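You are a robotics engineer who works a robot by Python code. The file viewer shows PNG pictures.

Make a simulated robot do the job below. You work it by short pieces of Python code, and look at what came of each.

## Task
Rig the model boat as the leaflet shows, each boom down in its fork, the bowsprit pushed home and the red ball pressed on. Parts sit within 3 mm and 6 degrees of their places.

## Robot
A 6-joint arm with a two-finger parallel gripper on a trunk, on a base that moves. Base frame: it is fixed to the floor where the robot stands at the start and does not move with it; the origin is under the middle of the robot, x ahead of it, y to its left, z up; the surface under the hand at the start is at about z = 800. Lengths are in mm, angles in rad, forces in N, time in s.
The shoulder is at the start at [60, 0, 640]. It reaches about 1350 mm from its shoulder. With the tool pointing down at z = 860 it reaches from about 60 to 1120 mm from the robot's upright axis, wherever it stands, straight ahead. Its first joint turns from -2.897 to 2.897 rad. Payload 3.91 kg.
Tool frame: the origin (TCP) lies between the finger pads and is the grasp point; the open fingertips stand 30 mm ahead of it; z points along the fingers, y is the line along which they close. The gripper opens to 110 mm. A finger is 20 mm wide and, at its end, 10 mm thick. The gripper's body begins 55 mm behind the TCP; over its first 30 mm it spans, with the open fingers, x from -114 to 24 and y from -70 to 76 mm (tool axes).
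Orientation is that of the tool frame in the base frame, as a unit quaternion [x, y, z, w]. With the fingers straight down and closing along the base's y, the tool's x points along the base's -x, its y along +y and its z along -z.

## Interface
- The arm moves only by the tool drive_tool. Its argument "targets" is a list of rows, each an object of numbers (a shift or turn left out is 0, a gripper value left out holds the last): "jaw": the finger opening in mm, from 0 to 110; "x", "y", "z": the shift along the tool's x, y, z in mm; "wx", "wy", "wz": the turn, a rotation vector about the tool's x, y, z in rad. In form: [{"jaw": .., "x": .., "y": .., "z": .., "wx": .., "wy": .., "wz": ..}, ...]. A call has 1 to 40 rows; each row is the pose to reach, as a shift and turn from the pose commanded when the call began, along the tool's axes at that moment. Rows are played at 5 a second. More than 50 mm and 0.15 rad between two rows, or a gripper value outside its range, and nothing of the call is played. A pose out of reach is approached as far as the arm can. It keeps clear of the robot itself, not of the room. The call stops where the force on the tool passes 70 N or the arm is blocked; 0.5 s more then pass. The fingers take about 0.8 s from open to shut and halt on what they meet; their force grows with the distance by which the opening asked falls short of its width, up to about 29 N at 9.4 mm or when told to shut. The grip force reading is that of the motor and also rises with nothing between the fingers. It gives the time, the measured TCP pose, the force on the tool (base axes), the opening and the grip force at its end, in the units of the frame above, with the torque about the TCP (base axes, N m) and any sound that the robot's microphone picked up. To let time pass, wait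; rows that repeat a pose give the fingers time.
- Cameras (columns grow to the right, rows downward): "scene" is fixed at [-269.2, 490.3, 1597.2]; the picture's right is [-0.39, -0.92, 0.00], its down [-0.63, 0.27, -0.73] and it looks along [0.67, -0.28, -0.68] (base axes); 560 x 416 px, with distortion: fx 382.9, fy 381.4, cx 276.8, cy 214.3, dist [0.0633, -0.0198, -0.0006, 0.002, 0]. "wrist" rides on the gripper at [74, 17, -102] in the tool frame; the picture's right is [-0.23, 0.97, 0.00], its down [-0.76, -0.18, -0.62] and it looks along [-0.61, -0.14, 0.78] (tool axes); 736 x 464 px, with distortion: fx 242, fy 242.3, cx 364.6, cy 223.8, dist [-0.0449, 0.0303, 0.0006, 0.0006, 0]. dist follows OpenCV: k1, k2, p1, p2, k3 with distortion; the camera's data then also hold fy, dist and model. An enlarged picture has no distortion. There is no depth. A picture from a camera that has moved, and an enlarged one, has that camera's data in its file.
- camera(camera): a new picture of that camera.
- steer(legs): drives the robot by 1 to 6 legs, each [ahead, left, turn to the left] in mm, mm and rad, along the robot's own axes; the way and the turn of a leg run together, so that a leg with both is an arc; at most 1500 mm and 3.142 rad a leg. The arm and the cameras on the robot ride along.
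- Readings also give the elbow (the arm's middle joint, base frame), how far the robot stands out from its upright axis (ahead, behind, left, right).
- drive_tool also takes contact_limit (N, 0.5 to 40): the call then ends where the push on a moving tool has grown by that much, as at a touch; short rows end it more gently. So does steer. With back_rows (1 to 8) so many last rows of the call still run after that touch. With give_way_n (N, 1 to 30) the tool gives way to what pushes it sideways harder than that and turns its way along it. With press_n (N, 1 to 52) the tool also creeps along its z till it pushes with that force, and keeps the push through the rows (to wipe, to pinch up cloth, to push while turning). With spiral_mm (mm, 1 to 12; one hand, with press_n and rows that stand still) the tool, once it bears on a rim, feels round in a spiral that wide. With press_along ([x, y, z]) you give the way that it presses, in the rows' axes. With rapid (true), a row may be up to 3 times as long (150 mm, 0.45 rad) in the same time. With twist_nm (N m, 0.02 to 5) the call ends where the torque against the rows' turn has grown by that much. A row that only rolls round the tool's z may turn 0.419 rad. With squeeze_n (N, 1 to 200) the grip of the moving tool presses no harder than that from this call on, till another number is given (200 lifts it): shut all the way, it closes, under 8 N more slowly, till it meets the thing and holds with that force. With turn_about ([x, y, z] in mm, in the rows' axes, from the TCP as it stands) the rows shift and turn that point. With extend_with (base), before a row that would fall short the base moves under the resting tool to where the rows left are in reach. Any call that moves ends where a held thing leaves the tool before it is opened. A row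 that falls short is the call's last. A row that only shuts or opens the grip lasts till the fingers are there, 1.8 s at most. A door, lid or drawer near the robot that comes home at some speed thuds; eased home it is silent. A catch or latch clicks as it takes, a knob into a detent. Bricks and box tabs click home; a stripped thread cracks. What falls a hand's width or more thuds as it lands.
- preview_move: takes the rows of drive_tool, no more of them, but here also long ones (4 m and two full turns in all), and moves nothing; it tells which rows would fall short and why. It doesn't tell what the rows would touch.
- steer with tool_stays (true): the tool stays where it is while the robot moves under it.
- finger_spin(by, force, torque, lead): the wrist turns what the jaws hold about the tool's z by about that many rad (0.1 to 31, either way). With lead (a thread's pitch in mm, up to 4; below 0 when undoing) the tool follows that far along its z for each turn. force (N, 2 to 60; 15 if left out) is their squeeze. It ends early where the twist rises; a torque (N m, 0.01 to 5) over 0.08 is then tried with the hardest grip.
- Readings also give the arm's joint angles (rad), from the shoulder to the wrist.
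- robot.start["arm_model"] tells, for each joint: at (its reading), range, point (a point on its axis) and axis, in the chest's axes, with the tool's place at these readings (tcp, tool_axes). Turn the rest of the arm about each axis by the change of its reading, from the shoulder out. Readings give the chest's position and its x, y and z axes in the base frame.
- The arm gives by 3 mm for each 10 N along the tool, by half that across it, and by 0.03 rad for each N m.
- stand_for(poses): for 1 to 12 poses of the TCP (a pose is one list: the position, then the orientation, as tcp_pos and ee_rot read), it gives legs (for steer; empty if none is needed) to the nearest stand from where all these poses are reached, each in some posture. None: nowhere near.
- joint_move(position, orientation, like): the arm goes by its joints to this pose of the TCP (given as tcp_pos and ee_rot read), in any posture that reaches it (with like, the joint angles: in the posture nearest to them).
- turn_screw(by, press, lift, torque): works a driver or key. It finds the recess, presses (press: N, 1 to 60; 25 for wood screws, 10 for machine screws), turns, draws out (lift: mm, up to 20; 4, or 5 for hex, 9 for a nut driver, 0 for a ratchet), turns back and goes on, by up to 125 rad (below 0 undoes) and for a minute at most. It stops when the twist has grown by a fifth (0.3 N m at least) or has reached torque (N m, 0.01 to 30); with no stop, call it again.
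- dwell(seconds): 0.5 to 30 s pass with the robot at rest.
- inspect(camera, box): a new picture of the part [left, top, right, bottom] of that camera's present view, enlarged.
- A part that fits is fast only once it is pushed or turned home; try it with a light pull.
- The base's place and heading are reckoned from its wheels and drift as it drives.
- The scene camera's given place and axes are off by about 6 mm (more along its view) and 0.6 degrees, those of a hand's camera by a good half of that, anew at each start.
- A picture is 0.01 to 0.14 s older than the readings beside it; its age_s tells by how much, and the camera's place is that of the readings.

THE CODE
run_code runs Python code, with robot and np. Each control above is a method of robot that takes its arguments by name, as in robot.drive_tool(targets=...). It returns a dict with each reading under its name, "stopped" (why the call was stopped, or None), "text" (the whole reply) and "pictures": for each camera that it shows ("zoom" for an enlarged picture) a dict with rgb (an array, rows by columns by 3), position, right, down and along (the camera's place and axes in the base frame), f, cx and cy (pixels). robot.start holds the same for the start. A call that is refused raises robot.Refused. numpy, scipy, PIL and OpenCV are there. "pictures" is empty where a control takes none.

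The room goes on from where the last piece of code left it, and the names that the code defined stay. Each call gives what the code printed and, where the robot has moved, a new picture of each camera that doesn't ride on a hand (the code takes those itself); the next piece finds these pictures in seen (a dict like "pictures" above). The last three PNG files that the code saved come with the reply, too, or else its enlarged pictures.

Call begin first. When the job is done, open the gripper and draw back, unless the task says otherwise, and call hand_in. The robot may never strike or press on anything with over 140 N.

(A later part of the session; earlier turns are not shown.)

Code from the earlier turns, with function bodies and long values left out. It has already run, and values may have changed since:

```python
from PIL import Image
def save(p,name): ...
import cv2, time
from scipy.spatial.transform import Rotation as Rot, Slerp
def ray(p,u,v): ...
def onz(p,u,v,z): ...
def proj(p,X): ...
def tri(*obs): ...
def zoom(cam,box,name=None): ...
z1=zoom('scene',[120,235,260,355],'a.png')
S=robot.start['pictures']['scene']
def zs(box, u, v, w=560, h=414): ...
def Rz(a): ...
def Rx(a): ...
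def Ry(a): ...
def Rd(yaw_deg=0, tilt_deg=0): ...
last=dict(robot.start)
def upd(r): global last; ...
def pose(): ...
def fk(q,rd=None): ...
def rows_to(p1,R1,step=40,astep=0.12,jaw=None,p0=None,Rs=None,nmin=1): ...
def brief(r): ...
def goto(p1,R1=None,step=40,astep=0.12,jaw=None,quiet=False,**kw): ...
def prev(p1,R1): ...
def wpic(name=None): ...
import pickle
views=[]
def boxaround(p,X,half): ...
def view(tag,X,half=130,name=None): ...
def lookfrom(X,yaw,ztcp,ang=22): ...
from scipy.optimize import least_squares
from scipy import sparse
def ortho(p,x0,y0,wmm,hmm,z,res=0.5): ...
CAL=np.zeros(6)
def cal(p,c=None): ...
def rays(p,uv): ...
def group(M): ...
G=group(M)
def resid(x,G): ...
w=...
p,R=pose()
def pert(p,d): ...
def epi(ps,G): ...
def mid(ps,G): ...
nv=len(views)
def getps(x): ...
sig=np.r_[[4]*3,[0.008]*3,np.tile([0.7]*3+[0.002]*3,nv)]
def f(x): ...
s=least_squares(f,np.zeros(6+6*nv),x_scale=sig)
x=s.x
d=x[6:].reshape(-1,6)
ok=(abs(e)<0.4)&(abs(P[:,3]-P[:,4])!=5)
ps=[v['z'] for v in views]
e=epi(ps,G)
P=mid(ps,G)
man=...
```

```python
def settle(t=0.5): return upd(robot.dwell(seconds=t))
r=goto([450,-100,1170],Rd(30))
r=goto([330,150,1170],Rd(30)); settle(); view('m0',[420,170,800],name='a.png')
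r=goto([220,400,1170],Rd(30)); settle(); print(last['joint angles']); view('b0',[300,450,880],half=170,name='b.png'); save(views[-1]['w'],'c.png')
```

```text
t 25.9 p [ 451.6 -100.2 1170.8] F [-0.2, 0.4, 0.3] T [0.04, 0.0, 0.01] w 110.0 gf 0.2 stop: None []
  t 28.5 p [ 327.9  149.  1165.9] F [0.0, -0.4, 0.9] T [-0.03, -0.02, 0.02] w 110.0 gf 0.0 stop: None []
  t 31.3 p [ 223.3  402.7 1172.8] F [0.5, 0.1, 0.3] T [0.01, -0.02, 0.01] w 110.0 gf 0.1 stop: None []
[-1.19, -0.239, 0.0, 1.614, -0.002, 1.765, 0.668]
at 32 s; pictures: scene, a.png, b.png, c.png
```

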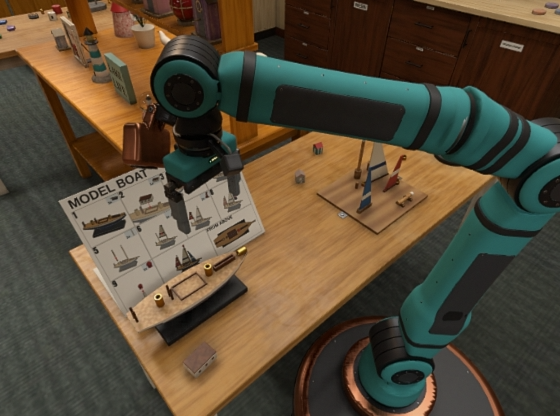

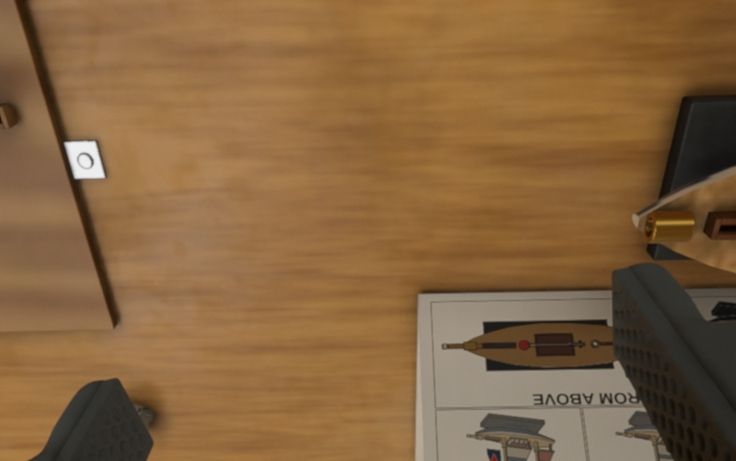

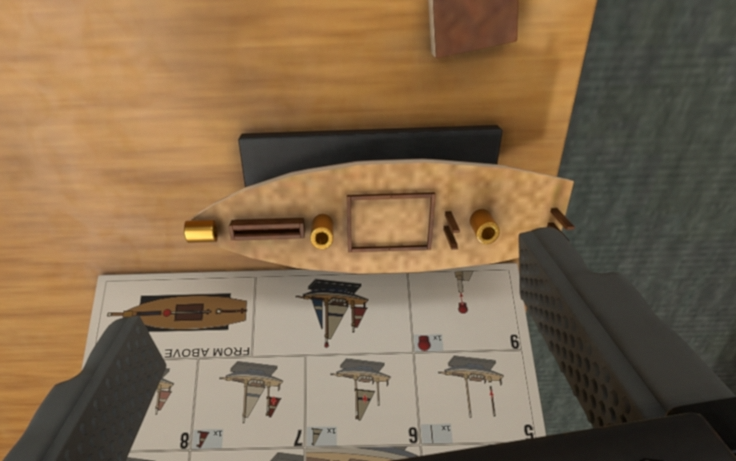

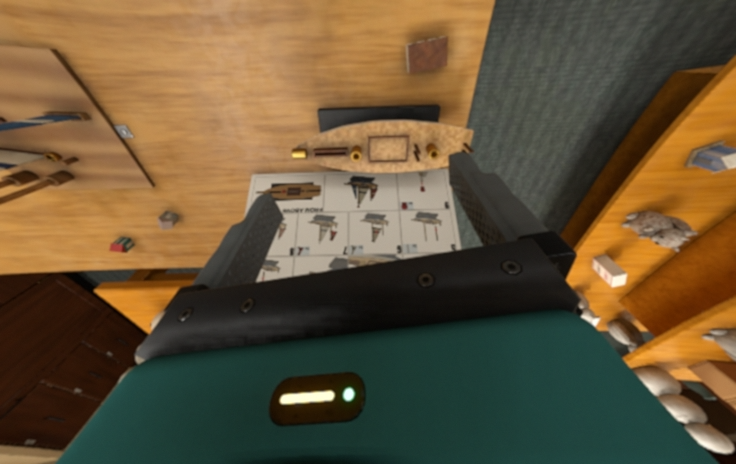

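```python
def save180(p,name): Image.fromarray(np.asarray(p['rgb']).astype(np.uint8)[::-1,::-1]).save(name)
L1=zoom('wrist',[250,160,400,230]); save180(L1,'a.png')
L2=zoom('wrist',[335,165,460,255]); save180(L2,'b.png')
print('bottom right',onz(views[-1]['z'],98,275,800),'bottom left',onz(views[-1]['z'],518,263,800), onz(S,266,232,800))
zb=views[-1]['z']
print('main socket',tri((zb,321,238),(z1,340,105)),'mizzen',tri((zb,487,233),(z1,170,212)))
print('5/6 line top',tri((zb,416,454),(S,121,225)))
# leaflet plane from bottom edge and one point
```

```text
bottom right [450.93 215.34 800.  ] bottom left [316.45 617.23 800.  ] [460.61 216.31 800.  ]
main socket (array([298.08, 414.75, 924.18]), [4.05, 4.05]) mizzen (array([265.83, 532.62, 911.04]), [4.82, 4.82])
5/6 line top (array([520.86, 579.85, 900.59]), [11.29, 11.29])
at 32 s; pictures: a.png, b.png
```

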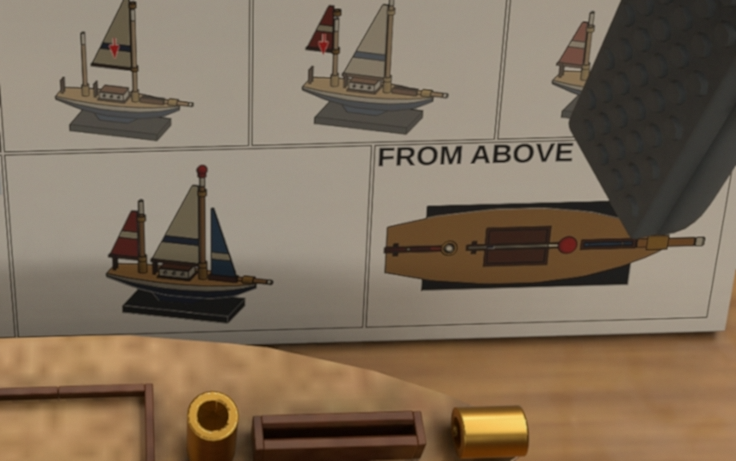

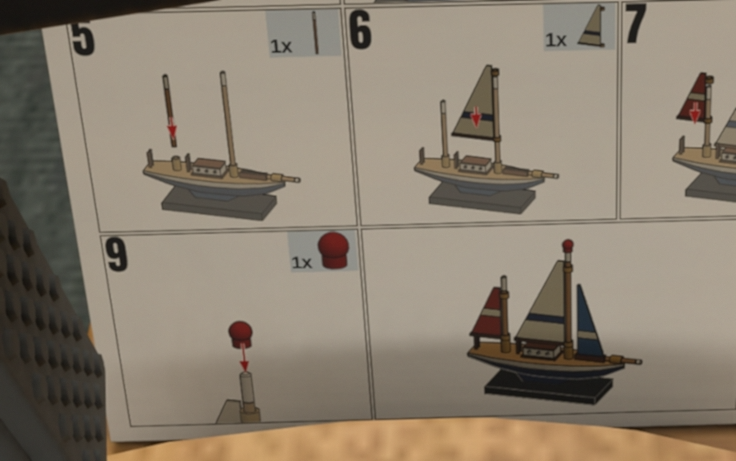

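```python
CAMT=np.array([74,17,-102.])
def lookat(X,yaw,dist,tilt=0,ang=22):
    # camera at 'dist' from X, X seen 'ang' deg from tool z
    R=Rd(yaw,tilt); a=np.radians(ang); dt=np.array([-np.sin(a)*0.974,-np.sin(a)*0.225,np.cos(a)])
    cam=np.array(X)-dist*(R@dt)
    return cam-R@CAMT,R
B=np.array([285,455,895.])
plan=[(30,260,0),(-25,300,0),(-70,360,0),(30,330,-20),(30,330,20),(90,270,0),(150,300,0),(200,380,0),(110,400,15)]
for pl in plan: print(pl,lookat(B,*pl)[0])
for k,pl in enumerate(plan[:5]):
    p,R=lookat(B,*pl); r=goto(p,R)
    if r['stopped']: break
    settle(); view('b%d'%(k+1),B,half=170*370/pl[1]*0.8,name='v%d.png'%k)
```

```text
(30, 260, 0) [ 264.47  448.82 1034.07]
(-25, 300, 0) [ 256.36  477.5  1071.16]
(-70, 360, 0) [ 277.92  513.46 1126.79]
(30, 330, -20) [ 302.24  477.44 1102.54]
(30, 330, 20) [ 181.41  407.68 1070.8 ]
(90, 270, 0) [ 279.24  430.49 1043.34]
(150, 300, 0) [ 311.57  430.09 1071.16]
(200, 380, 0) [ 350.89  462.99 1145.33]
(110, 400, 15) [ 316.86  318.59 1136.09]
  t 33.2 p [ 262.9  449.4 1035.1] F [-0.7, 0.8, 0.8] T [0.02, 0.01, 0.02] w 110.0 gf 0.0 stop: None []
  t 35.7 p [ 257.4  477.8 1070.2] F [-0.1, -0.6, -0.8] T [0.04, 0.02, 0.0] w 110.0 gf 0.1 stop: None []
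  t 38.1 p [ 276.   512.8 1129.4] F [-0.8, 0.4, -0.1] T [-0.03, -0.01, 0.02] w 110.0 gf 0.1 stop: None []
  t 42.1 p [ 304.6  478.3 1100.7] F [0.1, 0.0, -0.1] T [0.01, 0.01, -0.01] w 110.0 gf 0.0 stop: None []
  t 44.3 p [ 178.5  407.1 1072. ] F [0.3, 0.4, 0.0] T [0.02, -0.01, 0.01] w 110.0 gf 0.0 stop: None []
at 45 s; pictures: scene, v2.png, v3.png, v4.png
```

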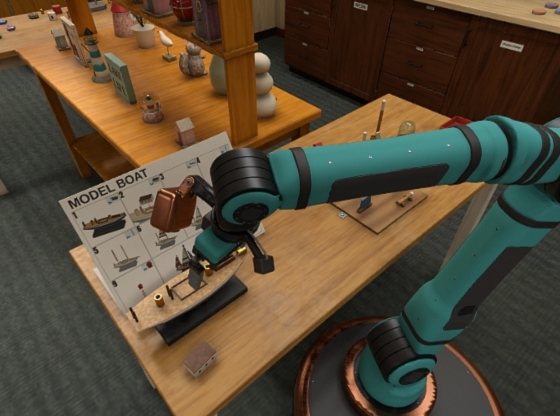

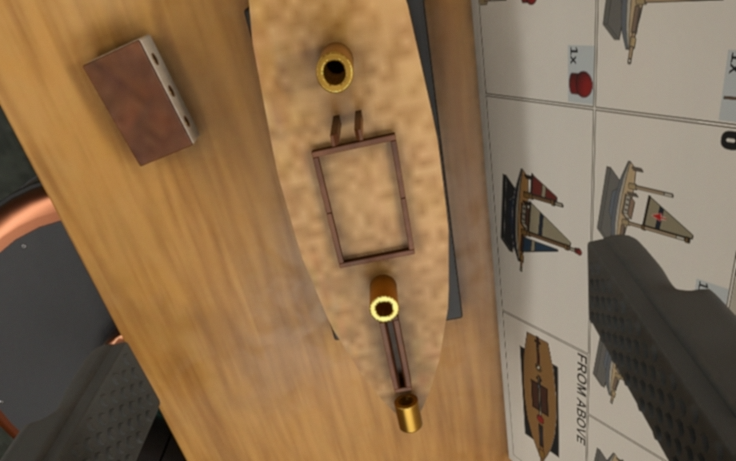

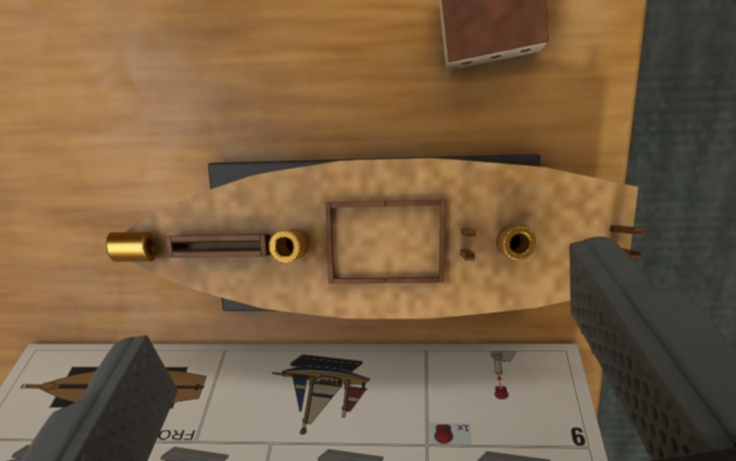

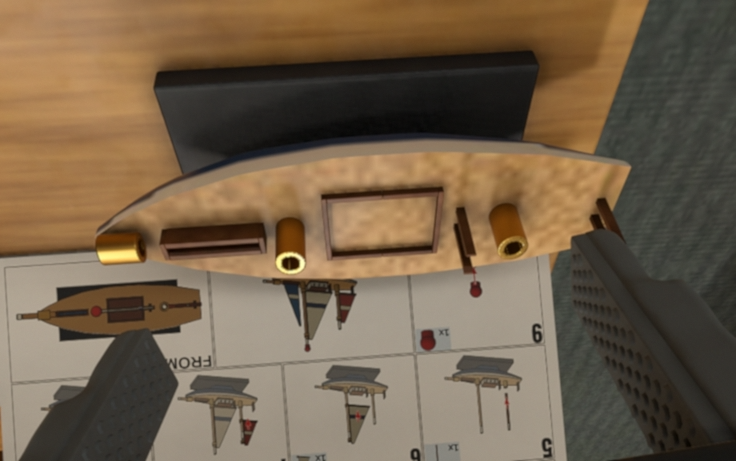

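```python
for k,pl in list(enumerate(plan))[5:]:
    p,R=lookat(B,*pl); r=goto(p,R)
    if r['stopped']: break
    settle(); print(last['joint angles']); view('b%d'%(k+1),B,half=170*370/pl[1]*0.8,name='v%d.png'%k)
pickle.dump(views,open('views.pk','wb'))
print([(i,v['tag']) for i,v in enumerate(views)])
```

```text
t 47.3 p [ 278.9  429.3 1043.1] F [0.4, 0.4, -0.3] T [-0.01, 0.03, -0.04] w 110.0 gf 0.1 stop: None []
[-1.103, -0.192, 0.0, 1.812, -0.005, 1.524, -0.469]
  t 50.1 p [ 313.   430.4 1071. ] F [0.0, 0.5, -0.6] T [0.01, -0.01, 0.04] w 110.0 gf 0.1 stop: None []
[-1.038, -0.166, 0.0, 1.738, 0.005, 1.562, -1.576]
  t 52.8 p [ 350.6  464.3 1145.5] F [0.7, -0.8, 0.4] T [0.0, 0.01, -0.04] w 110.0 gf 0.2 stop: None []
[-1.016, -0.063, 0.0, 1.503, -0.002, 1.702, -2.47]
  t 56.7 p [ 316.9  318.  1136.7] F [0.1, -0.7, 0.9] T [-0.02, -0.04, 0.01] w 110.0 gf 0.1 stop: None []
[-0.777, -0.337, 0.0, 1.768, 0.234, 1.597, -1.126]
[(0, 't0'), (1, 't-50'), (2, 't-110'), (3, 't-170'), (4, 't-80'), (5, 't10'), (6, 't65'), (7, 't120'), (8, 'm0'), (9, 'b0'), (10, 'b1'), (11, 'b2'), (12, 'b3'), (13, 'b4'), (14, 'b5'), (15, 'b6'), (16, 'b7'), (17, 'b8'), (18, 'b9')]
at 57 s; pictures: scene, v6.png, v7.png, v8.png
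```

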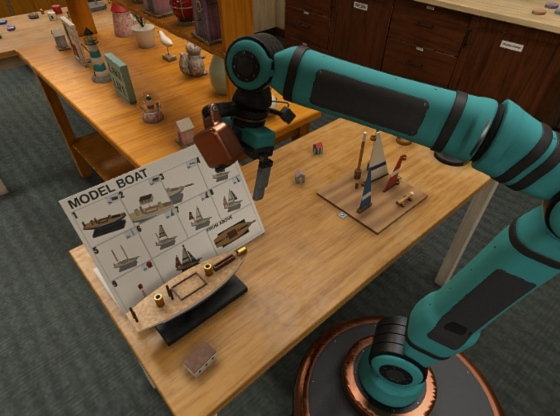

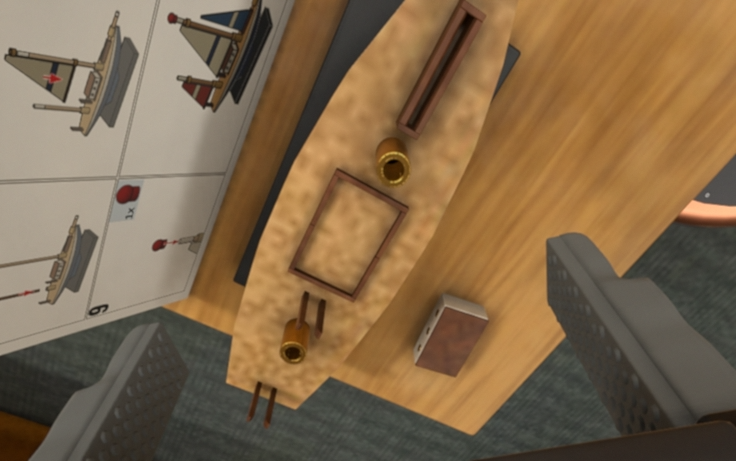

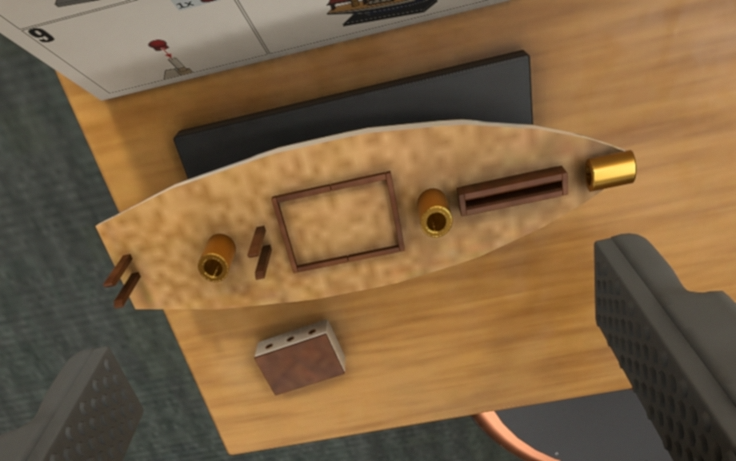

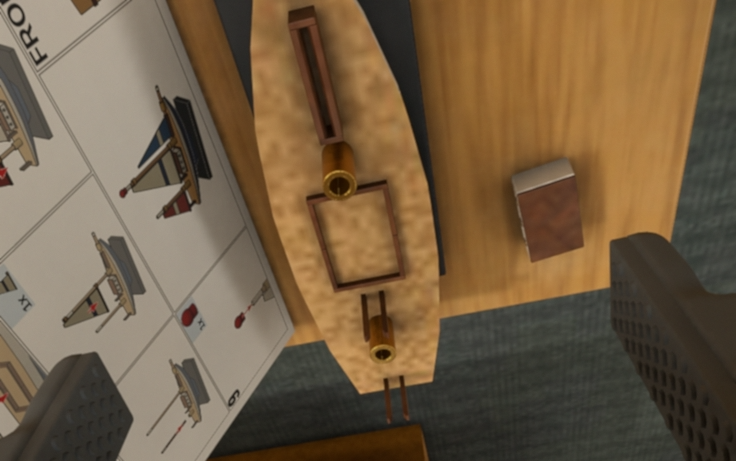

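```python
man.update({'main':{9:(321,238),12:(384,307),13:(286,246),14:(290,262),16:(394,170),17:(436,220),18:(340,185)},
'miz':{9:(487,233),12:(335,71),13:(519,243),14:(512,246),16:(292,352),17:(213,266),18:(383,353)},
'fn':{9:(347,194),12:(341,266),13:(326,202),14:(321,195),16:(409,208),17:(404,251),18:(386,181)},
'an':{9:(436,193),12:(313,152),13:(446,200),14:(443,188),16:(354,300),17:(296,271),18:(404,279)},
'af':{9:(432,249),12:(395,134),13:(445,282),14:(438,252),16:(290,270),17:(273,197),18:(333,292)},
'ff':{9:(347,251),12:(414,252),13:(329,283),14:(327,259),16:(339,169),17:(389,172),18:(306,195)},
'leafL':{9:(518,263),13:(578,343),16:(188,297),17:(105,100),18:(293,336)},
'leafR':{8:(418,293),9:(98,275),13:(28,344)},
'tcorner':{16:(474,434),17:(230,454)}})
man['screw2'][8]=(86,160)
def pproj(p,X):
    X=np.atleast_2d(X)-p['position']; zc=X@p['along']
    return np.c_[p['f']*(X@p['right'])/zc+p['cx'],p.get('fy',p['f'])*(X@p['down'])/zc+p['cy']]
def BA(tracks,spx=1.0,sp=0.6,sr=0.0015,x0=None,verbose=True):
    vs=sorted({i for t in tracks for i in t}); vi={v:k for k,v in enumerate(vs)}; nv=len(vs)
    c0=CAL if x0 is None else x0
    X0=np.array([tri(*[(cal(views[i]['z'],c0),*uv) for i,uv in t.items()])[0] for t in tracks])
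    ob={v:([k for k,t in enumerate(tracks) if v in t],np.array([t[v] for t in tracks if v in t],float)) for v in vs}
    sig=np.r_[[4]*3,[0.008]*3,np.tile([sp]*3+[sr]*3,nv)]; nc=len(sig)
    def ps(x): return {v:pert(cal(views[v]['z'],x[:6]),x[6+6*vi[v]:12+6*vi[v]]) for v in vs}
    def raw(x):
        X=x[nc:].reshape(-1,3); P=ps(x)
        return np.concatenate([(pproj(P[v],X[ob[v][0]])-ob[v][1]).ravel() for v in vs])
    def f(x):
        e=raw(x)/spx
        return np.r_[np.sign(e)*np.sqrt(4*np.log1p(e**2/4)),x[:nc]/sig]
    nr=sum(2*len(ob[v][0]) for v in vs); Sp=sparse.lil_matrix((nr+nc,nc+3*len(tracks))); r=0
    for v in vs:
        for k in ob[v][0]:
            Sp[r:r+2,:6]=1;Sp[r:r+2,6+6*vi[v]:12+6*vi[v]]=1;Sp[r:r+2,nc+3*k:nc+3*k+3]=1;r+=2
    for k in range(nc): Sp[nr+k,k]=1
    from scipy.optimize._numdiff import approx_derivative,group_columns
    from scipy.sparse.linalg import spsolve
    gr=group_columns(Sp); x=np.r_[c0,np.zeros(6*nv),X0.ravel()]
    for it in range(15):
        e=raw(x)/spx; wgt=1/np.sqrt(1+e**2/4)
        g=lambda y:np.r_[raw(y)/spx*wgt,y[:nc]/sig]
        J=approx_derivative(g,x,method='2-point',abs_step=1e-5,sparsity=(Sp,gr)).tocsc()
        H=(J.T@J+1e-6*sparse.eye(len(x))).tocsc(); dx=spsolve(H,-J.T@g(x)); x=x+dx
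        if abs(dx).max()<0.01: break
    E=np.zeros((len(x),6));E[:6]=np.eye(6); cov=spsolve(H,E)[:6]
    if verbose:
        print('cal',x[:3],np.degrees(x[3:6]),'sd',np.sqrt(np.diag(cov))[:3],np.degrees(np.sqrt(np.diag(cov))[3:]),'med px',np.median(abs(raw(x))),it)
        d=x[6:nc].reshape(-1,6); print(np.c_[vs,d[:,:3],np.degrees(d[:,3:])])
    return x[:6],ps(x),x[nc:].reshape(-1,3)
c,PS,XS=BA(list(man.values()))
for k,X in zip(man,XS): print(k,X)
CAL=c
```

```text
cal [ 4.02 -1.31 -0.65] [-0.12 -0.03  0.14] sd [0.58 1.38 2.07] [0.17 0.1  0.11] med px 0.3124043444429532 9
[[ 1.    0.07  0.18 -0.05  0.01 -0.    0.02]
 [ 2.   -0.21 -0.27  0.29 -0.04  0.02 -0.01]
 [ 3.    0.51 -0.26 -0.38 -0.04 -0.05  0.04]
 [ 5.   -0.04 -0.07 -0.02 -0.01  0.   -0.01]
 [ 6.    0.18  0.14  0.18  0.04 -0.02 -0.01]
 [ 7.   -0.43  0.21  0.04  0.03  0.02  0.02]
 [ 8.   -0.13  0.07 -0.07  0.01  0.03  0.  ]
 [ 9.    0.31  0.3   0.03  0.03 -0.06 -0.  ]
 [12.   -0.23 -0.06  0.15 -0.01  0.03 -0.01]
 [13.   -0.18 -0.28 -0.09 -0.04  0.02 -0.02]
 [14.   -0.19 -0.2  -0.37 -0.02  0.05 -0.03]
 [16.    0.14  0.16  0.15  0.04 -0.    0.02]
 [17.    0.15 -0.07  0.19  0.02 -0.02  0.  ]
 [18.    0.02  0.15 -0.05 -0.02  0.01  0.02]]
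screw1 [ 511.26 -278.54  799.57]
screw2 [424.94 -17.99 801.83]
short [ 558.33 -149.82  975.57]
tall [ 577.97 -211.12 1055.53]
main [301.78 417.56 906.44]
miz [262.96 535.31 906.1 ]
fn [274.22 428.97 881.54]
an [253.61 492.28 882.43]
af [295.95 506.58 883.28]
ff [316.78 442.84 882.56]
leafL [315.69 619.52 803.38]
leafR [447.58 220.55 803.76]
tcorner [ 23.79 548.01 791.25]
at 57 s; pictures: none, as the robot has not moved
```

```python
def plane_img(p,O,ex,ey,wmm,hmm,res):
    xs=np.arange(int(wmm/res))*res; ys=np.arange(int(hmm/res))*res
    X,Y=np.meshgrid(xs,ys); P=O+X.ravel()[:,None]*ex+Y.ravel()[:,None]*ey
    uv=(proj(p,P) if 'dist' in p else pproj(p,P)).astype(np.float32).reshape(X.shape+(2,))
    im=cv2.remap(np.asarray(p['rgb']).astype(np.uint8),uv[...,0],uv[...,1],cv2.INTER_CUBIC)
    H,Wd=p['rgb'].shape[:2]
    m=(uv[...,0]>2)&(uv[...,0]<Wd-3)&(uv[...,1]>2)&(uv[...,1]<H-3)
    return im,m
def hp(im,s=8):
    g=cv2.cvtColor(im,cv2.COLOR_RGB2GRAY).astype(np.float32); g=cv2.GaussianBlur(g,(0,0),1.0)
    return (g-cv2.GaussianBlur(g,(0,0),s))/(cv2.GaussianBlur(g,(0,0),s)+10)
def plane_tracks(vs,O,ex,ey,wmm,hmm,res=0.4,half=18,srch=10,stepx=30,thr=0.88):
    I={v:plane_img(cal(views[v]['z']),O,ex,ey,wmm,hmm,res) for v in vs}; Hh={v:hp(I[v][0]) for v in vs}
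    T=[]; H_,W_=I[vs[0]][1].shape; m=half+srch
    for yy in range(m,H_-m-1,stepx):
        for xx in range(m,W_-m-1,stepx):
            av=[v for v in vs if I[v][1][yy-m:yy+m+1,xx-m:xx+m+1].all()]
            best={}
            for ref in av[:4]:
                t=Hh[ref][yy-half:yy+half+1,xx-half:xx+half+1]
                gy,gx=np.gradient(t); ev=np.linalg.eigvalsh([[(gx*gx).sum(),(gx*gy).sum()],[(gx*gy).sum(),(gy*gy).sum()]])
                if ev[0]<0.2*ev[1] or t.std()<0.008: continue
                tr={}
                for v in av:
                    c=cv2.matchTemplate(Hh[v][yy-m:yy+m+1,xx-m:xx+m+1],t,cv2.TM_CCOEFF_NORMED); _,mx,_,(a,b)=cv2.minMaxLoc(c)
                    if mx<thr or a in(0,2*srch) or b in(0,2*srch): continue
                    da=(c[b,a-1]-c[b,a+1])/(2*(c[b,a-1]-2*mx+c[b,a+1])); db=(c[b-1,a]-c[b+1,a])/(2*(c[b-1,a]-2*mx+c[b+1,a]))
                    P=O+(xx+a-srch+da)*res*ex+(yy+b-srch+db)*res*ey
                    tr[v]=tuple(pproj(cal(views[v]['z']),P)[0])
                if len(tr)>len(best): best=tr
            if len(best)>=3: T.append(best)
    return T,I
XM=dict(zip(man,XS))
fw=XM['main']-XM['miz']; fw[2]=0; fw/=np.linalg.norm(fw); ez=np.array([0,0,1.]); pt=np.cross(ez,fw)
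print(fw,np.degrees(np.arctan2(fw[1],fw[0])),pt)
bv=list(range(9,19))
O=XM['miz']-fw*70-pt*50; O[2]=876
Td,I=plane_tracks(bv,O,fw,pt,290,100,stepx=22,half=14)
Image.fromarray(np.vstack([np.hstack([I[v][0][::-1] for v in bv[i:i+2]]) for i in (0,2,4,6,8)])).save('a.png')
Xd=np.array([tri(*[(cal(views[i]['z']),*uv) for i,uv in t.items()])[0] for t in Td]); print(len(Td),np.percentile(Xd[:,2],[10,50,90]))
# leaflet plane
Lp=tri((cal(views[9]['z']),416,355),(cal(views[14]['z']),416,353),(cal(views[16]['z']),119,178),(cal(views[12]['z']),594,107)); print(Lp)
lx=XM['leafR']-XM['leafL']; lx/=np.linalg.norm(lx); ly=Lp[0]-XM['leafL']; ly-=lx*(ly@lx); ly/=np.linalg.norm(ly); print(lx,ly)
Tl,I=plane_tracks([8]+bv,XM['leafL'],lx,ly,420,220,res=0.5,stepx=26); print(len(Tl))
Tt,I=plane_tracks(list(range(9)),np.array([250,-450,800.]),np.array([1,0,0.]),np.array([0,1,0.]),550,600,res=0.6,stepx=30,half=20,thr=0.8); print(len(Tt))
```

```text
[ 0.31 -0.95  0.  ] -71.75401719071013 [ 0.95  0.31 -0.  ]
168 [879.35 879.94 881.14]
(array([394.6 , 531.92, 885.27]), [1.42, 0.3, 1.23, 0.29])
[ 0.31 -0.95  0.  ] [0.48 0.16 0.87]
166
145
at 57 s; pictures: a.png
```

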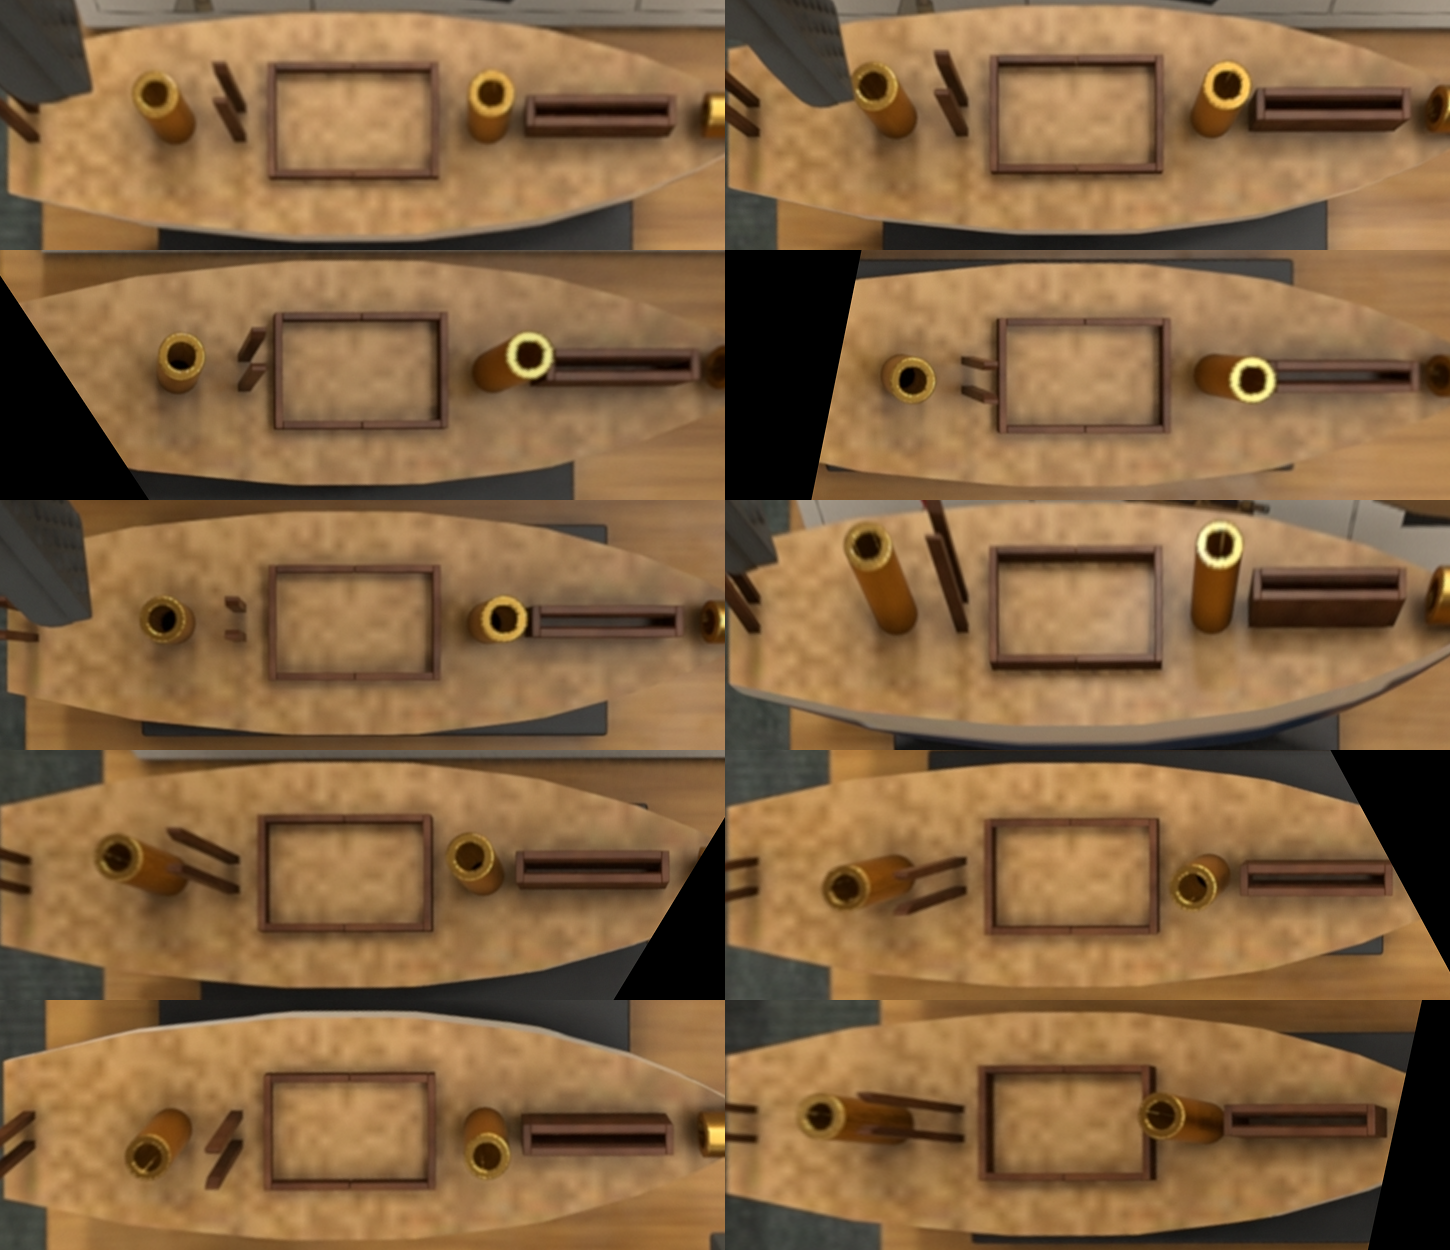

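```python
O[2]=880
Td,I=plane_tracks(bv,O,fw,pt,290,100,stepx=22,half=14)
tr=list(man.values())+Td+Tl+Tt
c,PS,XS=BA(tr,spx=0.5,sp=0.4,sr=0.001)
CAL=c
XM=dict(zip(man,XS))
for k,X in XM.items(): print(k,X)
n=len(man); Xd=XS[n:n+len(Td)]; Xt=XS[-len(Tt):]
print(np.percentile(Xd[:,2],[10,50,90]),np.histogram(Xt[:,2],bins=np.arange(790,815,1)))
ok=abs(Xd[:,2]-np.median(Xd[:,2]))<1; print(np.linalg.lstsq(np.c_[Xd[ok,:2]-B[:2],np.ones(ok.sum())],Xd[ok,2],rcond=None)[0]*[1000,1000,1])
```

```text
cal [ 3.75 -1.31 -1.64] [-0.21  0.    0.19] sd [0.17 0.55 0.71] [0.02 0.03 0.03] med px 0.11691256697604047 14
[[ 0.   -0.05  0.09 -0.29  0.03  0.07 -0.02]
 [ 1.    0.54  0.16 -0.36  0.02 -0.07  0.  ]
 [ 2.    0.19 -0.04  0.73 -0.04  0.04  0.01]
 [ 3.    0.61 -0.42 -0.38 -0.03 -0.07  0.08]
 [ 4.   -0.91 -0.02  0.03  0.03  0.14 -0.1 ]
 [ 5.    0.15 -0.14 -0.34 -0.03 -0.02  0.04]
 [ 6.    0.16  0.16  0.52  0.05 -0.06 -0.09]
 [ 7.   -0.39  0.25  0.12 -0.01 -0.03  0.07]
 [ 8.   -0.38  0.11 -0.07  0.02  0.06  0.01]
 [ 9.    0.32  0.55  0.21  0.03 -0.07  0.03]
 [10.   -0.6  -0.94 -0.36  0.02 -0.01  0.03]
 [11.   -0.03  0.43 -0.54  0.04 -0.03 -0.07]
 [12.    0.03 -0.18  0.47 -0.03  0.01  0.03]
 [13.   -0.03 -0.17  0.34 -0.02  0.09  0.09]
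 [14.   -0.47 -0.16  0.11 -0.01 -0.01 -0.03]
 [15.    1.2   0.29 -0.56 -0.01 -0.01 -0.  ]
 [16.   -0.35  0.08 -0.16  0.01  0.04 -0.01]
 [17.    0.07 -0.42  0.15 -0.04 -0.03 -0.05]
 [18.   -0.04  0.36  0.38  0.01  0.02 -0.03]]
screw1 [ 511.62 -278.65  800.85]
screw2 [424.95 -17.96 802.29]
short [ 558.75 -149.85  976.4 ]
tall [ 578.38 -211.29 1056.23]
main [301.82 417.4  907.98]
miz [263.05 535.31 907.39]
fn [274.16 428.93 882.88]
an [253.62 492.28 883.4 ]
af [296.24 506.52 884.64]
ff [316.93 443.07 884.19]
leafL [315.44 620.87 802.87]
leafR [447.75 220.96 804.28]
tcorner [ 24.73 547.31 793.84]
[880.64 880.91 881.65] (array([ 0,  0,  0,  1,  0,  3, 10, 15,  6,  3,  6,  0,  2,  2,  2,  6, 14, 34, 14, 12,  5,  1,  0,  0]), array([790, 791, 792, 793, 794, 795, 796, 797, 798, 799, 800, 801, 802, 803, 804, 805, 806, 807, 808, 809, 810, 811, 812, 813, 814]))
[ -0.6   -0.41 880.92]
at 57 s; pictures: none, as the robot has not moved
```

```python
out=[];RV=[]
for i,v in enumerate(views):
    w=v['w'];rd=v['rd']
    R=Rot.from_quat(rd['ee_rot']).as_matrix();A=np.stack([w['right'],w['down'],w['along']],1)
    q=PS[i]; Ac=np.stack([q['right'],q['down'],q['along']],1)
    out.append(np.r_[i,R.T@(w['position']-rd['tcp_pos']),R.T@(q['position']-rd['tcp_pos']),np.degrees(Rot.from_matrix(R.T@A).as_rotvec())])
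    if i>=8: RV.append(R.T@A)
out=np.array(out);print(out[8:]); print(out[8:].mean(0),out[8:].std(0))
RTC=Rot.from_matrix(np.array(RV)).mean().as_matrix(); print(np.round(RTC.T,4).tolist())
def jaw(w,n=1,**kw):
    r=upd(robot.drive_tool(targets=[dict(jaw=float(w))]*n,**kw)); return r
r=goto([330,150,1100],Rd(30))
FP={}
for wv in (60,20,0):
    r=jaw(wv,2); settle(); print(last['grip_width'])
    FP[wv]=(zoom('wrist',[270,110,470,290],'f%d.png'%wv),dict(last))
```

```text
[[   8.     73.04   17.97 -102.35   74.46   22.38 -102.74  -27.35  -34.51   98.72]
 [   9.     73.68   17.92 -101.4    74.25   22.35 -102.07  -27.38  -34.56   98.8 ]
 [  10.     71.12   18.76 -101.9    73.24   22.36 -102.    -27.34  -34.57   98.79]
 [  11.     73.87   16.99 -102.7    75.22   21.48 -102.61  -27.46  -34.59   98.59]
 [  12.     74.42   18.04 -101.5    75.37   22.13 -102.44  -27.5   -34.48   98.81]
 [  13.     73.93   17.18 -101.64   75.27   21.17 -102.38  -27.44  -34.69   98.85]
 [  14.     73.14   16.39 -101.41   74.71   20.6  -102.16  -27.51  -34.39   98.65]
 [  15.     73.12   18.02 -102.03   73.96   20.94 -101.94  -27.54  -34.66   98.76]
 [  16.     73.25   16.89 -101.46   74.03   21.12 -101.77  -27.31  -34.45   98.97]
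 [  17.     74.72   16.77 -101.8    75.79   21.3  -102.42  -27.48  -34.52   98.75]
 [  18.     74.19   16.79 -102.26   74.9    20.82 -102.99  -27.43  -34.77   98.66]]
[  13.     73.5    17.43 -101.86   74.65   21.51 -102.32  -27.43  -34.56   98.76] [3.16 0.92 0.71 0.41 0.72 0.64 0.35 0.07 0.1  0.1 ]
[[-0.2275, 0.9738, -0.0001], [-0.7612, -0.1779, -0.6237], [-0.6073, -0.1418, 0.7817]]
  t 61.0 p [ 330.1  148.5 1095.5] F [0.0, 0.2, -0.6] T [0.0, -0.04, -0.02] w 110.0 gf 0.0 stop: None []
59.7
19.9
0.3
at 65 s; pictures: scene, f60.png, f20.png, f0.png
```

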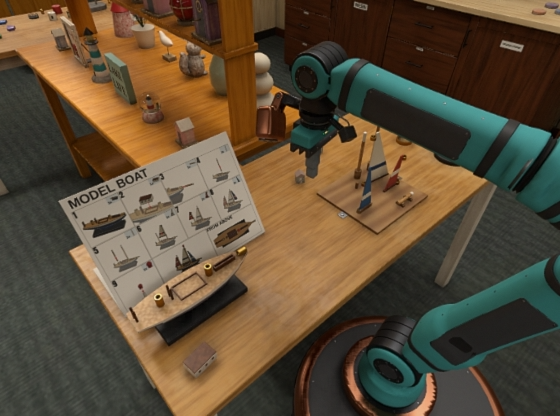

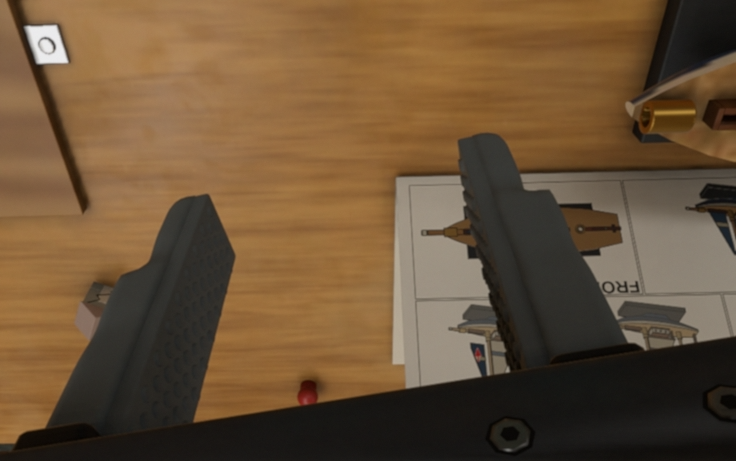

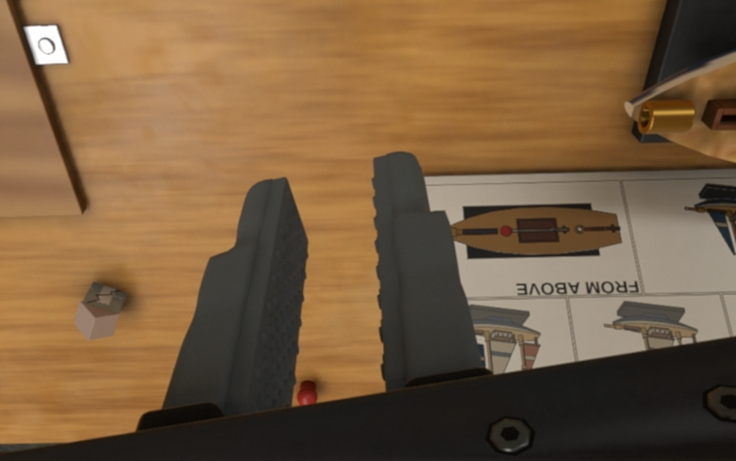

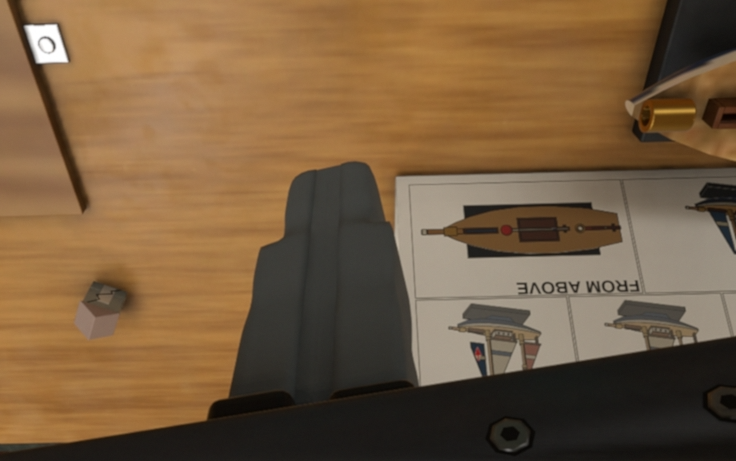

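```python
CT=np.array([74,17,-102.])+RTC@CAL[:3]; print(CT)
CT=np.array([74.65,21.4,-102.3])
RTCc=RTC@Rot.from_rotvec(CAL[3:]).as_matrix()
def toolcam(p,shift=np.zeros(3)):
    q={k:v for k,v in p.items() if k not in('_cal','_raw')}; q['position']=CT-shift; q['right'],q['down'],q['along']=RTCc.T; return q
def sh(w): return np.array([0,w,0.])
a=tri((toolcam(FP[60][0],sh(-29.85)),208,194),(toolcam(FP[20][0],sh(-9.95)),286,177),(toolcam(FP[60][0],sh(29.85)),459,139),(toolcam(FP[20][0],sh(9.95)),373,158))
print(a)
print(tri((toolcam(FP[60][0],sh(-29.85)),235,257),(toolcam(FP[20][0],sh(-9.95)),308,240)))
def ony(p,u,v,y):
    o,d=ray(p,u,v); return o+d*(y-o[1])/d[1]
for uv in [(208,194),(235,257)]: print(onz(toolcam(FP[60][0]),*uv,30))
print(onz(toolcam(FP[60][0]),459,139,30))
z=zoom('wrist',[320,160,420,240],'a.png')
def overlay(p,pts=(),lines=(),name='o.png',s=1.5):
    im=cv2.resize(np.asarray(p['rgb']).astype(np.uint8),None,fx=s,fy=s,interpolation=cv2.INTER_CUBIC).copy()
    f=lambda X:((proj(p,X)+0.5)*s-0.5)
    for X in pts:
        u,v=f(X)[0]; cv2.circle(im,(int(round(u*16)),int(round(v*16))),32,(0,255,0),1,cv2.LINE_AA,4)
    for Ln in lines:
        cv2.polylines(im,[np.round(f(Ln)*16).astype(np.int32)],False,(0,255,255),1,cv2.LINE_AA,4)
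    if name: Image.fromarray(im).save(name)
    return im
overlay(toolcam(z),[[10,0,30],[10,0,0],[10,10,30],[10,-10,30]],[[[10,0,30],[10,0,-20]]],'a.png')
```

```text
[  75.14   21.12 -102.46]
(array([11.93,  1.02, 25.05]), [0.21, 0.43, 0.1, 0.28])
(array([-8.39, -0.04, 28.01]), [0.3, 0.3])
[  9.42 -30.57  30.  ]
[-10.02 -30.73  30.  ]
[ 9.59 31.18 30.  ]
at 65 s; pictures: a.png
```

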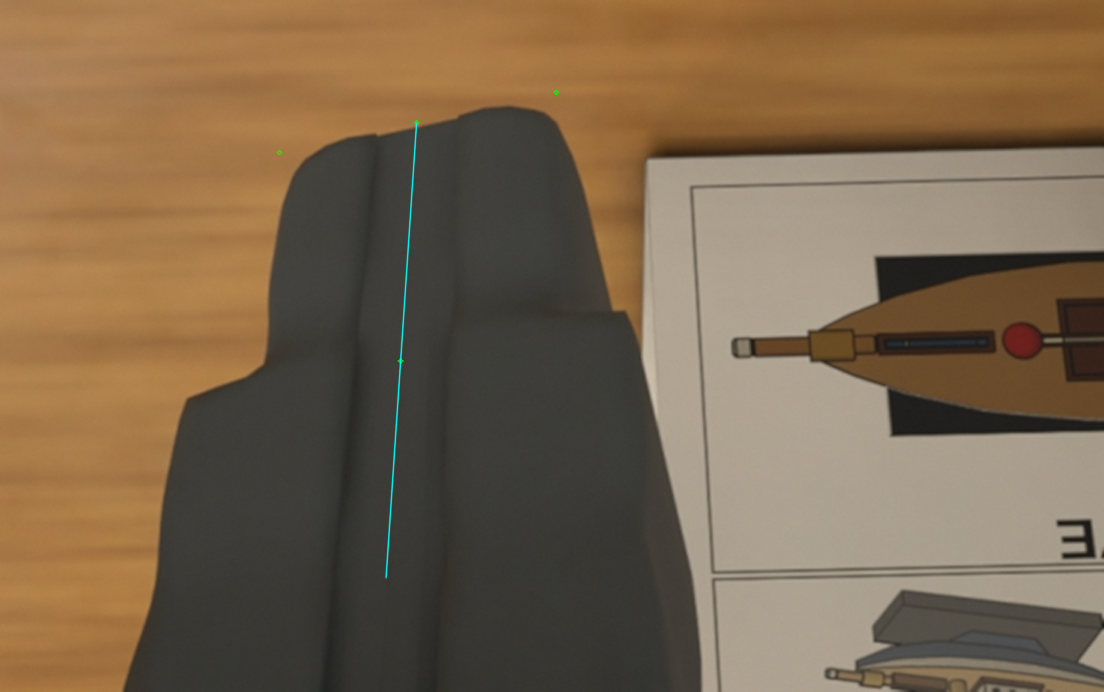

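```python
def campose_from_tool(p,pt_,Rt):
    q={k:v for k,v in p.items() if k not in('_cal','_raw')}; q['position']=pt_+Rt@CT; q['right'],q['down'],q['along']=(Rt@RTCc).T; return q
def fused(w=None):
    # tool pose from readings and camera data together
    w=w or wpic(); q=cal(w); Rc=np.stack([q['right'],q['down'],q['along']],1)@RTCc.T
    p,R=pose(); Rm=Rot.from_matrix([Rc,Rc,R]).mean().as_matrix()
    pc=q['position']-Rc@CT
    return (p+pc)/2,Rm
cab={'af':{17:(255,357),12:(140,37),16:(414,366),18:(531,261)},'ff':{17:(325,335),12:(192,144),16:(444,307),18:(516,194)},'fn':{17:(345,372),12:(140,166),16:(488,320),18:(574,176)},'an':{17:(275,393),12:(84,65),16:(457,376),18:(583,246)}}
CB={k:tri(*[(PS[i],*uv) for i,uv in o.items()]) for k,o in cab.items()}
for k in CB: print(k,CB[k])
CB={k:v[0] for k,v in CB.items()}
cc=np.mean(list(CB.values()),0); d=(CB['ff']+CB['fn']-CB['af']-CB['an'])/2; print(cc,np.linalg.norm(d),np.degrees(np.arctan2(d[1],d[0])),np.linalg.norm(CB['ff']+CB['af']-CB['fn']-CB['an'])/2)
r=goto([cc[0]+8,cc[1]-25,1020],Rd(110),jaw=70)
r=goto([cc[0]+8,cc[1]-25,930],Rd(110)); settle()
view('cab1',cc,half=90,name='a.png')
```

```text
af (array([149.67, 523.37, 820.82]), [1.22, 1.21, 1.28, 0.6])
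ff (array([176.64, 470.24, 821.81]), [1.11, 0.17, 0.65, 0.94])
fn (array([143.7 , 452.84, 821.83]), [0.48, 0.4, 0.28, 0.34])
an (array([116.57, 505.78, 821.01]), [0.9, 0.63, 1.57, 0.71])
[146.65 488.06 821.37] 59.544568660229636 -62.97698581255916 37.3719758686663
  t 68.6 p [ 156.4  462.2 1020.1] F [0.1, 0.0, 0.1] T [-0.02, -0.01, -0.01] w 69.5 gf 0.0 stop: None []
  t 69.8 p [152.4 463.4 929.3] F [0.0, 0.5, -0.6] T [-0.03, 0.01, -0.01] w 69.5 gf 0.2 stop: None []
at 70 s; pictures: scene, a.png
```

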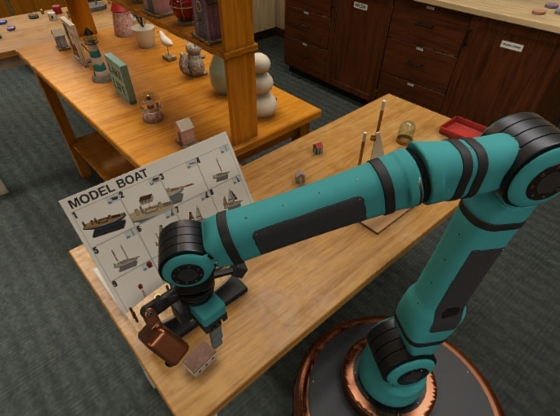

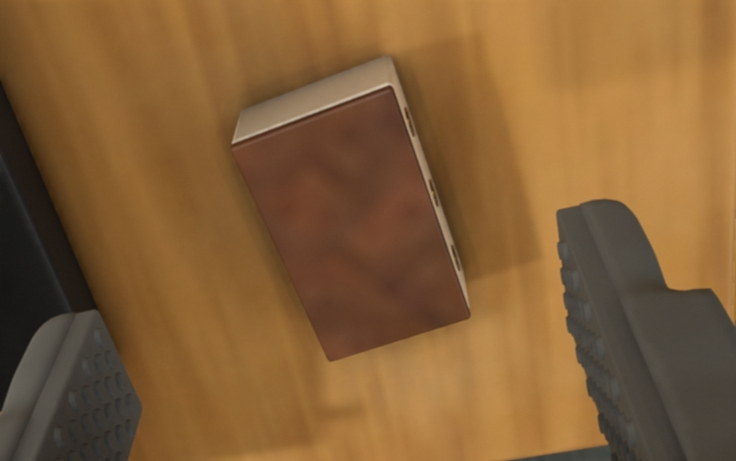

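```python
def gof(p1,R1,step=40,astep=0.12,jaw=None,**kw):
    p0,Rs=fused()
    rows=rows_to(p1,R1,step,astep,jaw,p0=p0,Rs=Rs)
    assert len(rows)<=40
    r=upd(robot.drive_tool(targets=rows,**kw))
    if r['stopped']: brief(r)
    return r
def err(p1,R1):
    p,R=fused(); return np.array(p1)-p,np.degrees(Rot.from_matrix(R1@R.T).as_rotvec())
def go(p1,R1,tol=0.7,atol=0.25,n=2,**kw):
    r=gof(p1,R1,**kw)
    if r['stopped']: return r
    settle()
    for i in range(n):
        e,a=err(p1,R1)
        if np.linalg.norm(e)<tol and np.linalg.norm(a)<atol: break
        r=gof(p1,R1,**kw)
        if r['stopped']: return r
        settle()
    e,a=err(p1,R1); print('  at',fused()[0],'err',e,a,'F',last.get('mean force'),'w',last['grip_width'])
    return r
zc=cal(views[-1]['z'])
Q=np.array([onz(zc,*uv,821.5) for uv in [(232,147),(391,86),(470,317),(331,361)]]); print(Q,Q.mean(0))
d=(Q[0]+Q[1]-Q[2]-Q[3])/2; d2=(Q[1]+Q[2]-Q[0]-Q[3])/2; print(np.linalg.norm(d),np.linalg.norm(d2),np.degrees(np.arctan2(d[1],d[0])),np.degrees(np.arctan2(d2[1],d2[0])))
print(onz(zc,389,56,797.5),onz(zc,241,109,797.5))
cc=(cc+Q.mean(0))/2
Rc_=Rd(117)
go([cc[0],cc[1],865],Rc_,jaw=56)
z=view('cab2',cc,half=90)
p,R=fused()
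overlay(cal(z),[],[[p+R@[10,s*28,30] for s in(-1,)]+[p+R@[-10,-28,30]],[p+R@[x,y,p[2]-821.5] for x,y in [(30,19),(30,-19),(-30,-19),(-30,19),(30,19)]]],'a.png',s=1.2);
```

```text
[[175.96 469.66 821.5 ]
 [143.06 452.6  821.5 ]
 [116.04 505.86 821.5 ]
 [148.91 522.7  821.5 ]] [145.99 487.7  821.5 ]
59.63297038457373 37.00302493501026 -63.04048880698782 -152.7299835116292
[142.8  453.52 797.5 ] [176.27 469.68 797.5 ]
  at [147.3  487.55 865.4 ] err [-0.98  0.33 -0.4 ] [-0.29  0.16 -0.2 ] F [-0.45, 0.3, 0.01] w 55.5
at 74 s; pictures: scene, a.png
```

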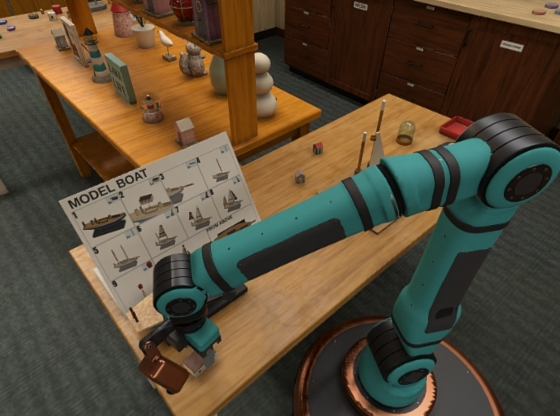

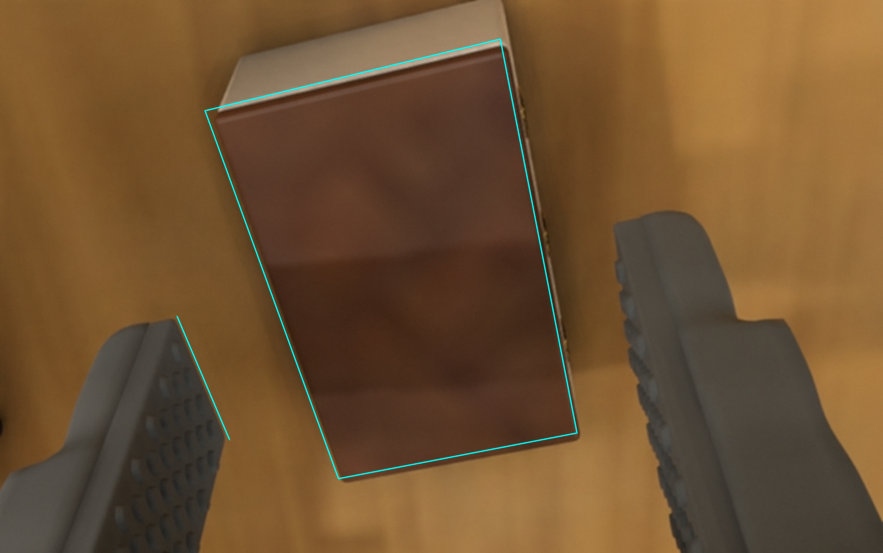

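```python
def rel(dw=(0,0,0),rw=(0,0,0),n=1,jaw=None,hold=0,show=True,**kw):
    # shift/turn given in base axes, relative to the commanded pose
    p,R=pose(); d=R.T@np.array(dw,float); w=R.T@np.radians(np.array(rw,float))
    n=int(max(n,np.ceil(np.linalg.norm(d)/45),np.ceil(np.linalg.norm(w)/0.14)))
    rows=[]
    for i in list(range(1,n+1))+[n]*hold:
        s=i/n; row=dict(x=d[0]*s,y=d[1]*s,z=d[2]*s,wx=w[0]*s,wy=w[1]*s,wz=w[2]*s)
        if jaw is not None: row['jaw']=jaw
        rows.append({k:float(v) for k,v in row.items()})
    r=upd(robot.drive_tool(targets=rows,**kw))
    if show: brief(r)
    return r
def extra(r):
    std=('t:','tcp_pos','ee_rot','wrist_','grip_width','finger_force','joint angles','elbow','robot x','stands out','chest','joints allow')
    s=[l for l in r['text'].split('\n') if not l.startswith(std)]
    if s: print('   >>',s)
r=rel([-0.5,0.2,-28.5],n=3,contact_limit=6); extra(r)
r=jaw(0,1,squeeze_n=18); extra(r); settle(); brief(last)
pg,Rg=fused(); print(pg)
view('cab3',cc,half=100,name='a.png')
if 33<last['grip_width']<40:
    r=rel([0,0,130],n=6); extra(r); settle(); print(last['mean force'])
    view('cab4',pose()[0]+[0,0,-20],half=100,name='b.png')
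```

```text
t 75.7 p [146.4 487.7 835.7] F [0.0, 0.3, -0.8] T [-0.03, 0.0, 0.01] w 55.5 gf 0.0 stop: None []
   >> ['mean force: [-0.17, 0.04, 0.34]']
  t 77.4 p [146.4 488.1 835.3] F [-0.7, -0.6, 0.7] T [0.02, -0.02, 0.01] w 37.7 gf 16.1 stop: None []
[147.69 487.88 835.81]
  t 79.2 p [146.  488.2 967.1] F [0.2, 0.4, -0.4] T [0.0, -0.02, 0.0] w 37.7 gf 16.4 stop: None []
[-0.26, 0.01, -0.11]
at 80 s; pictures: scene, a.png, b.png
```

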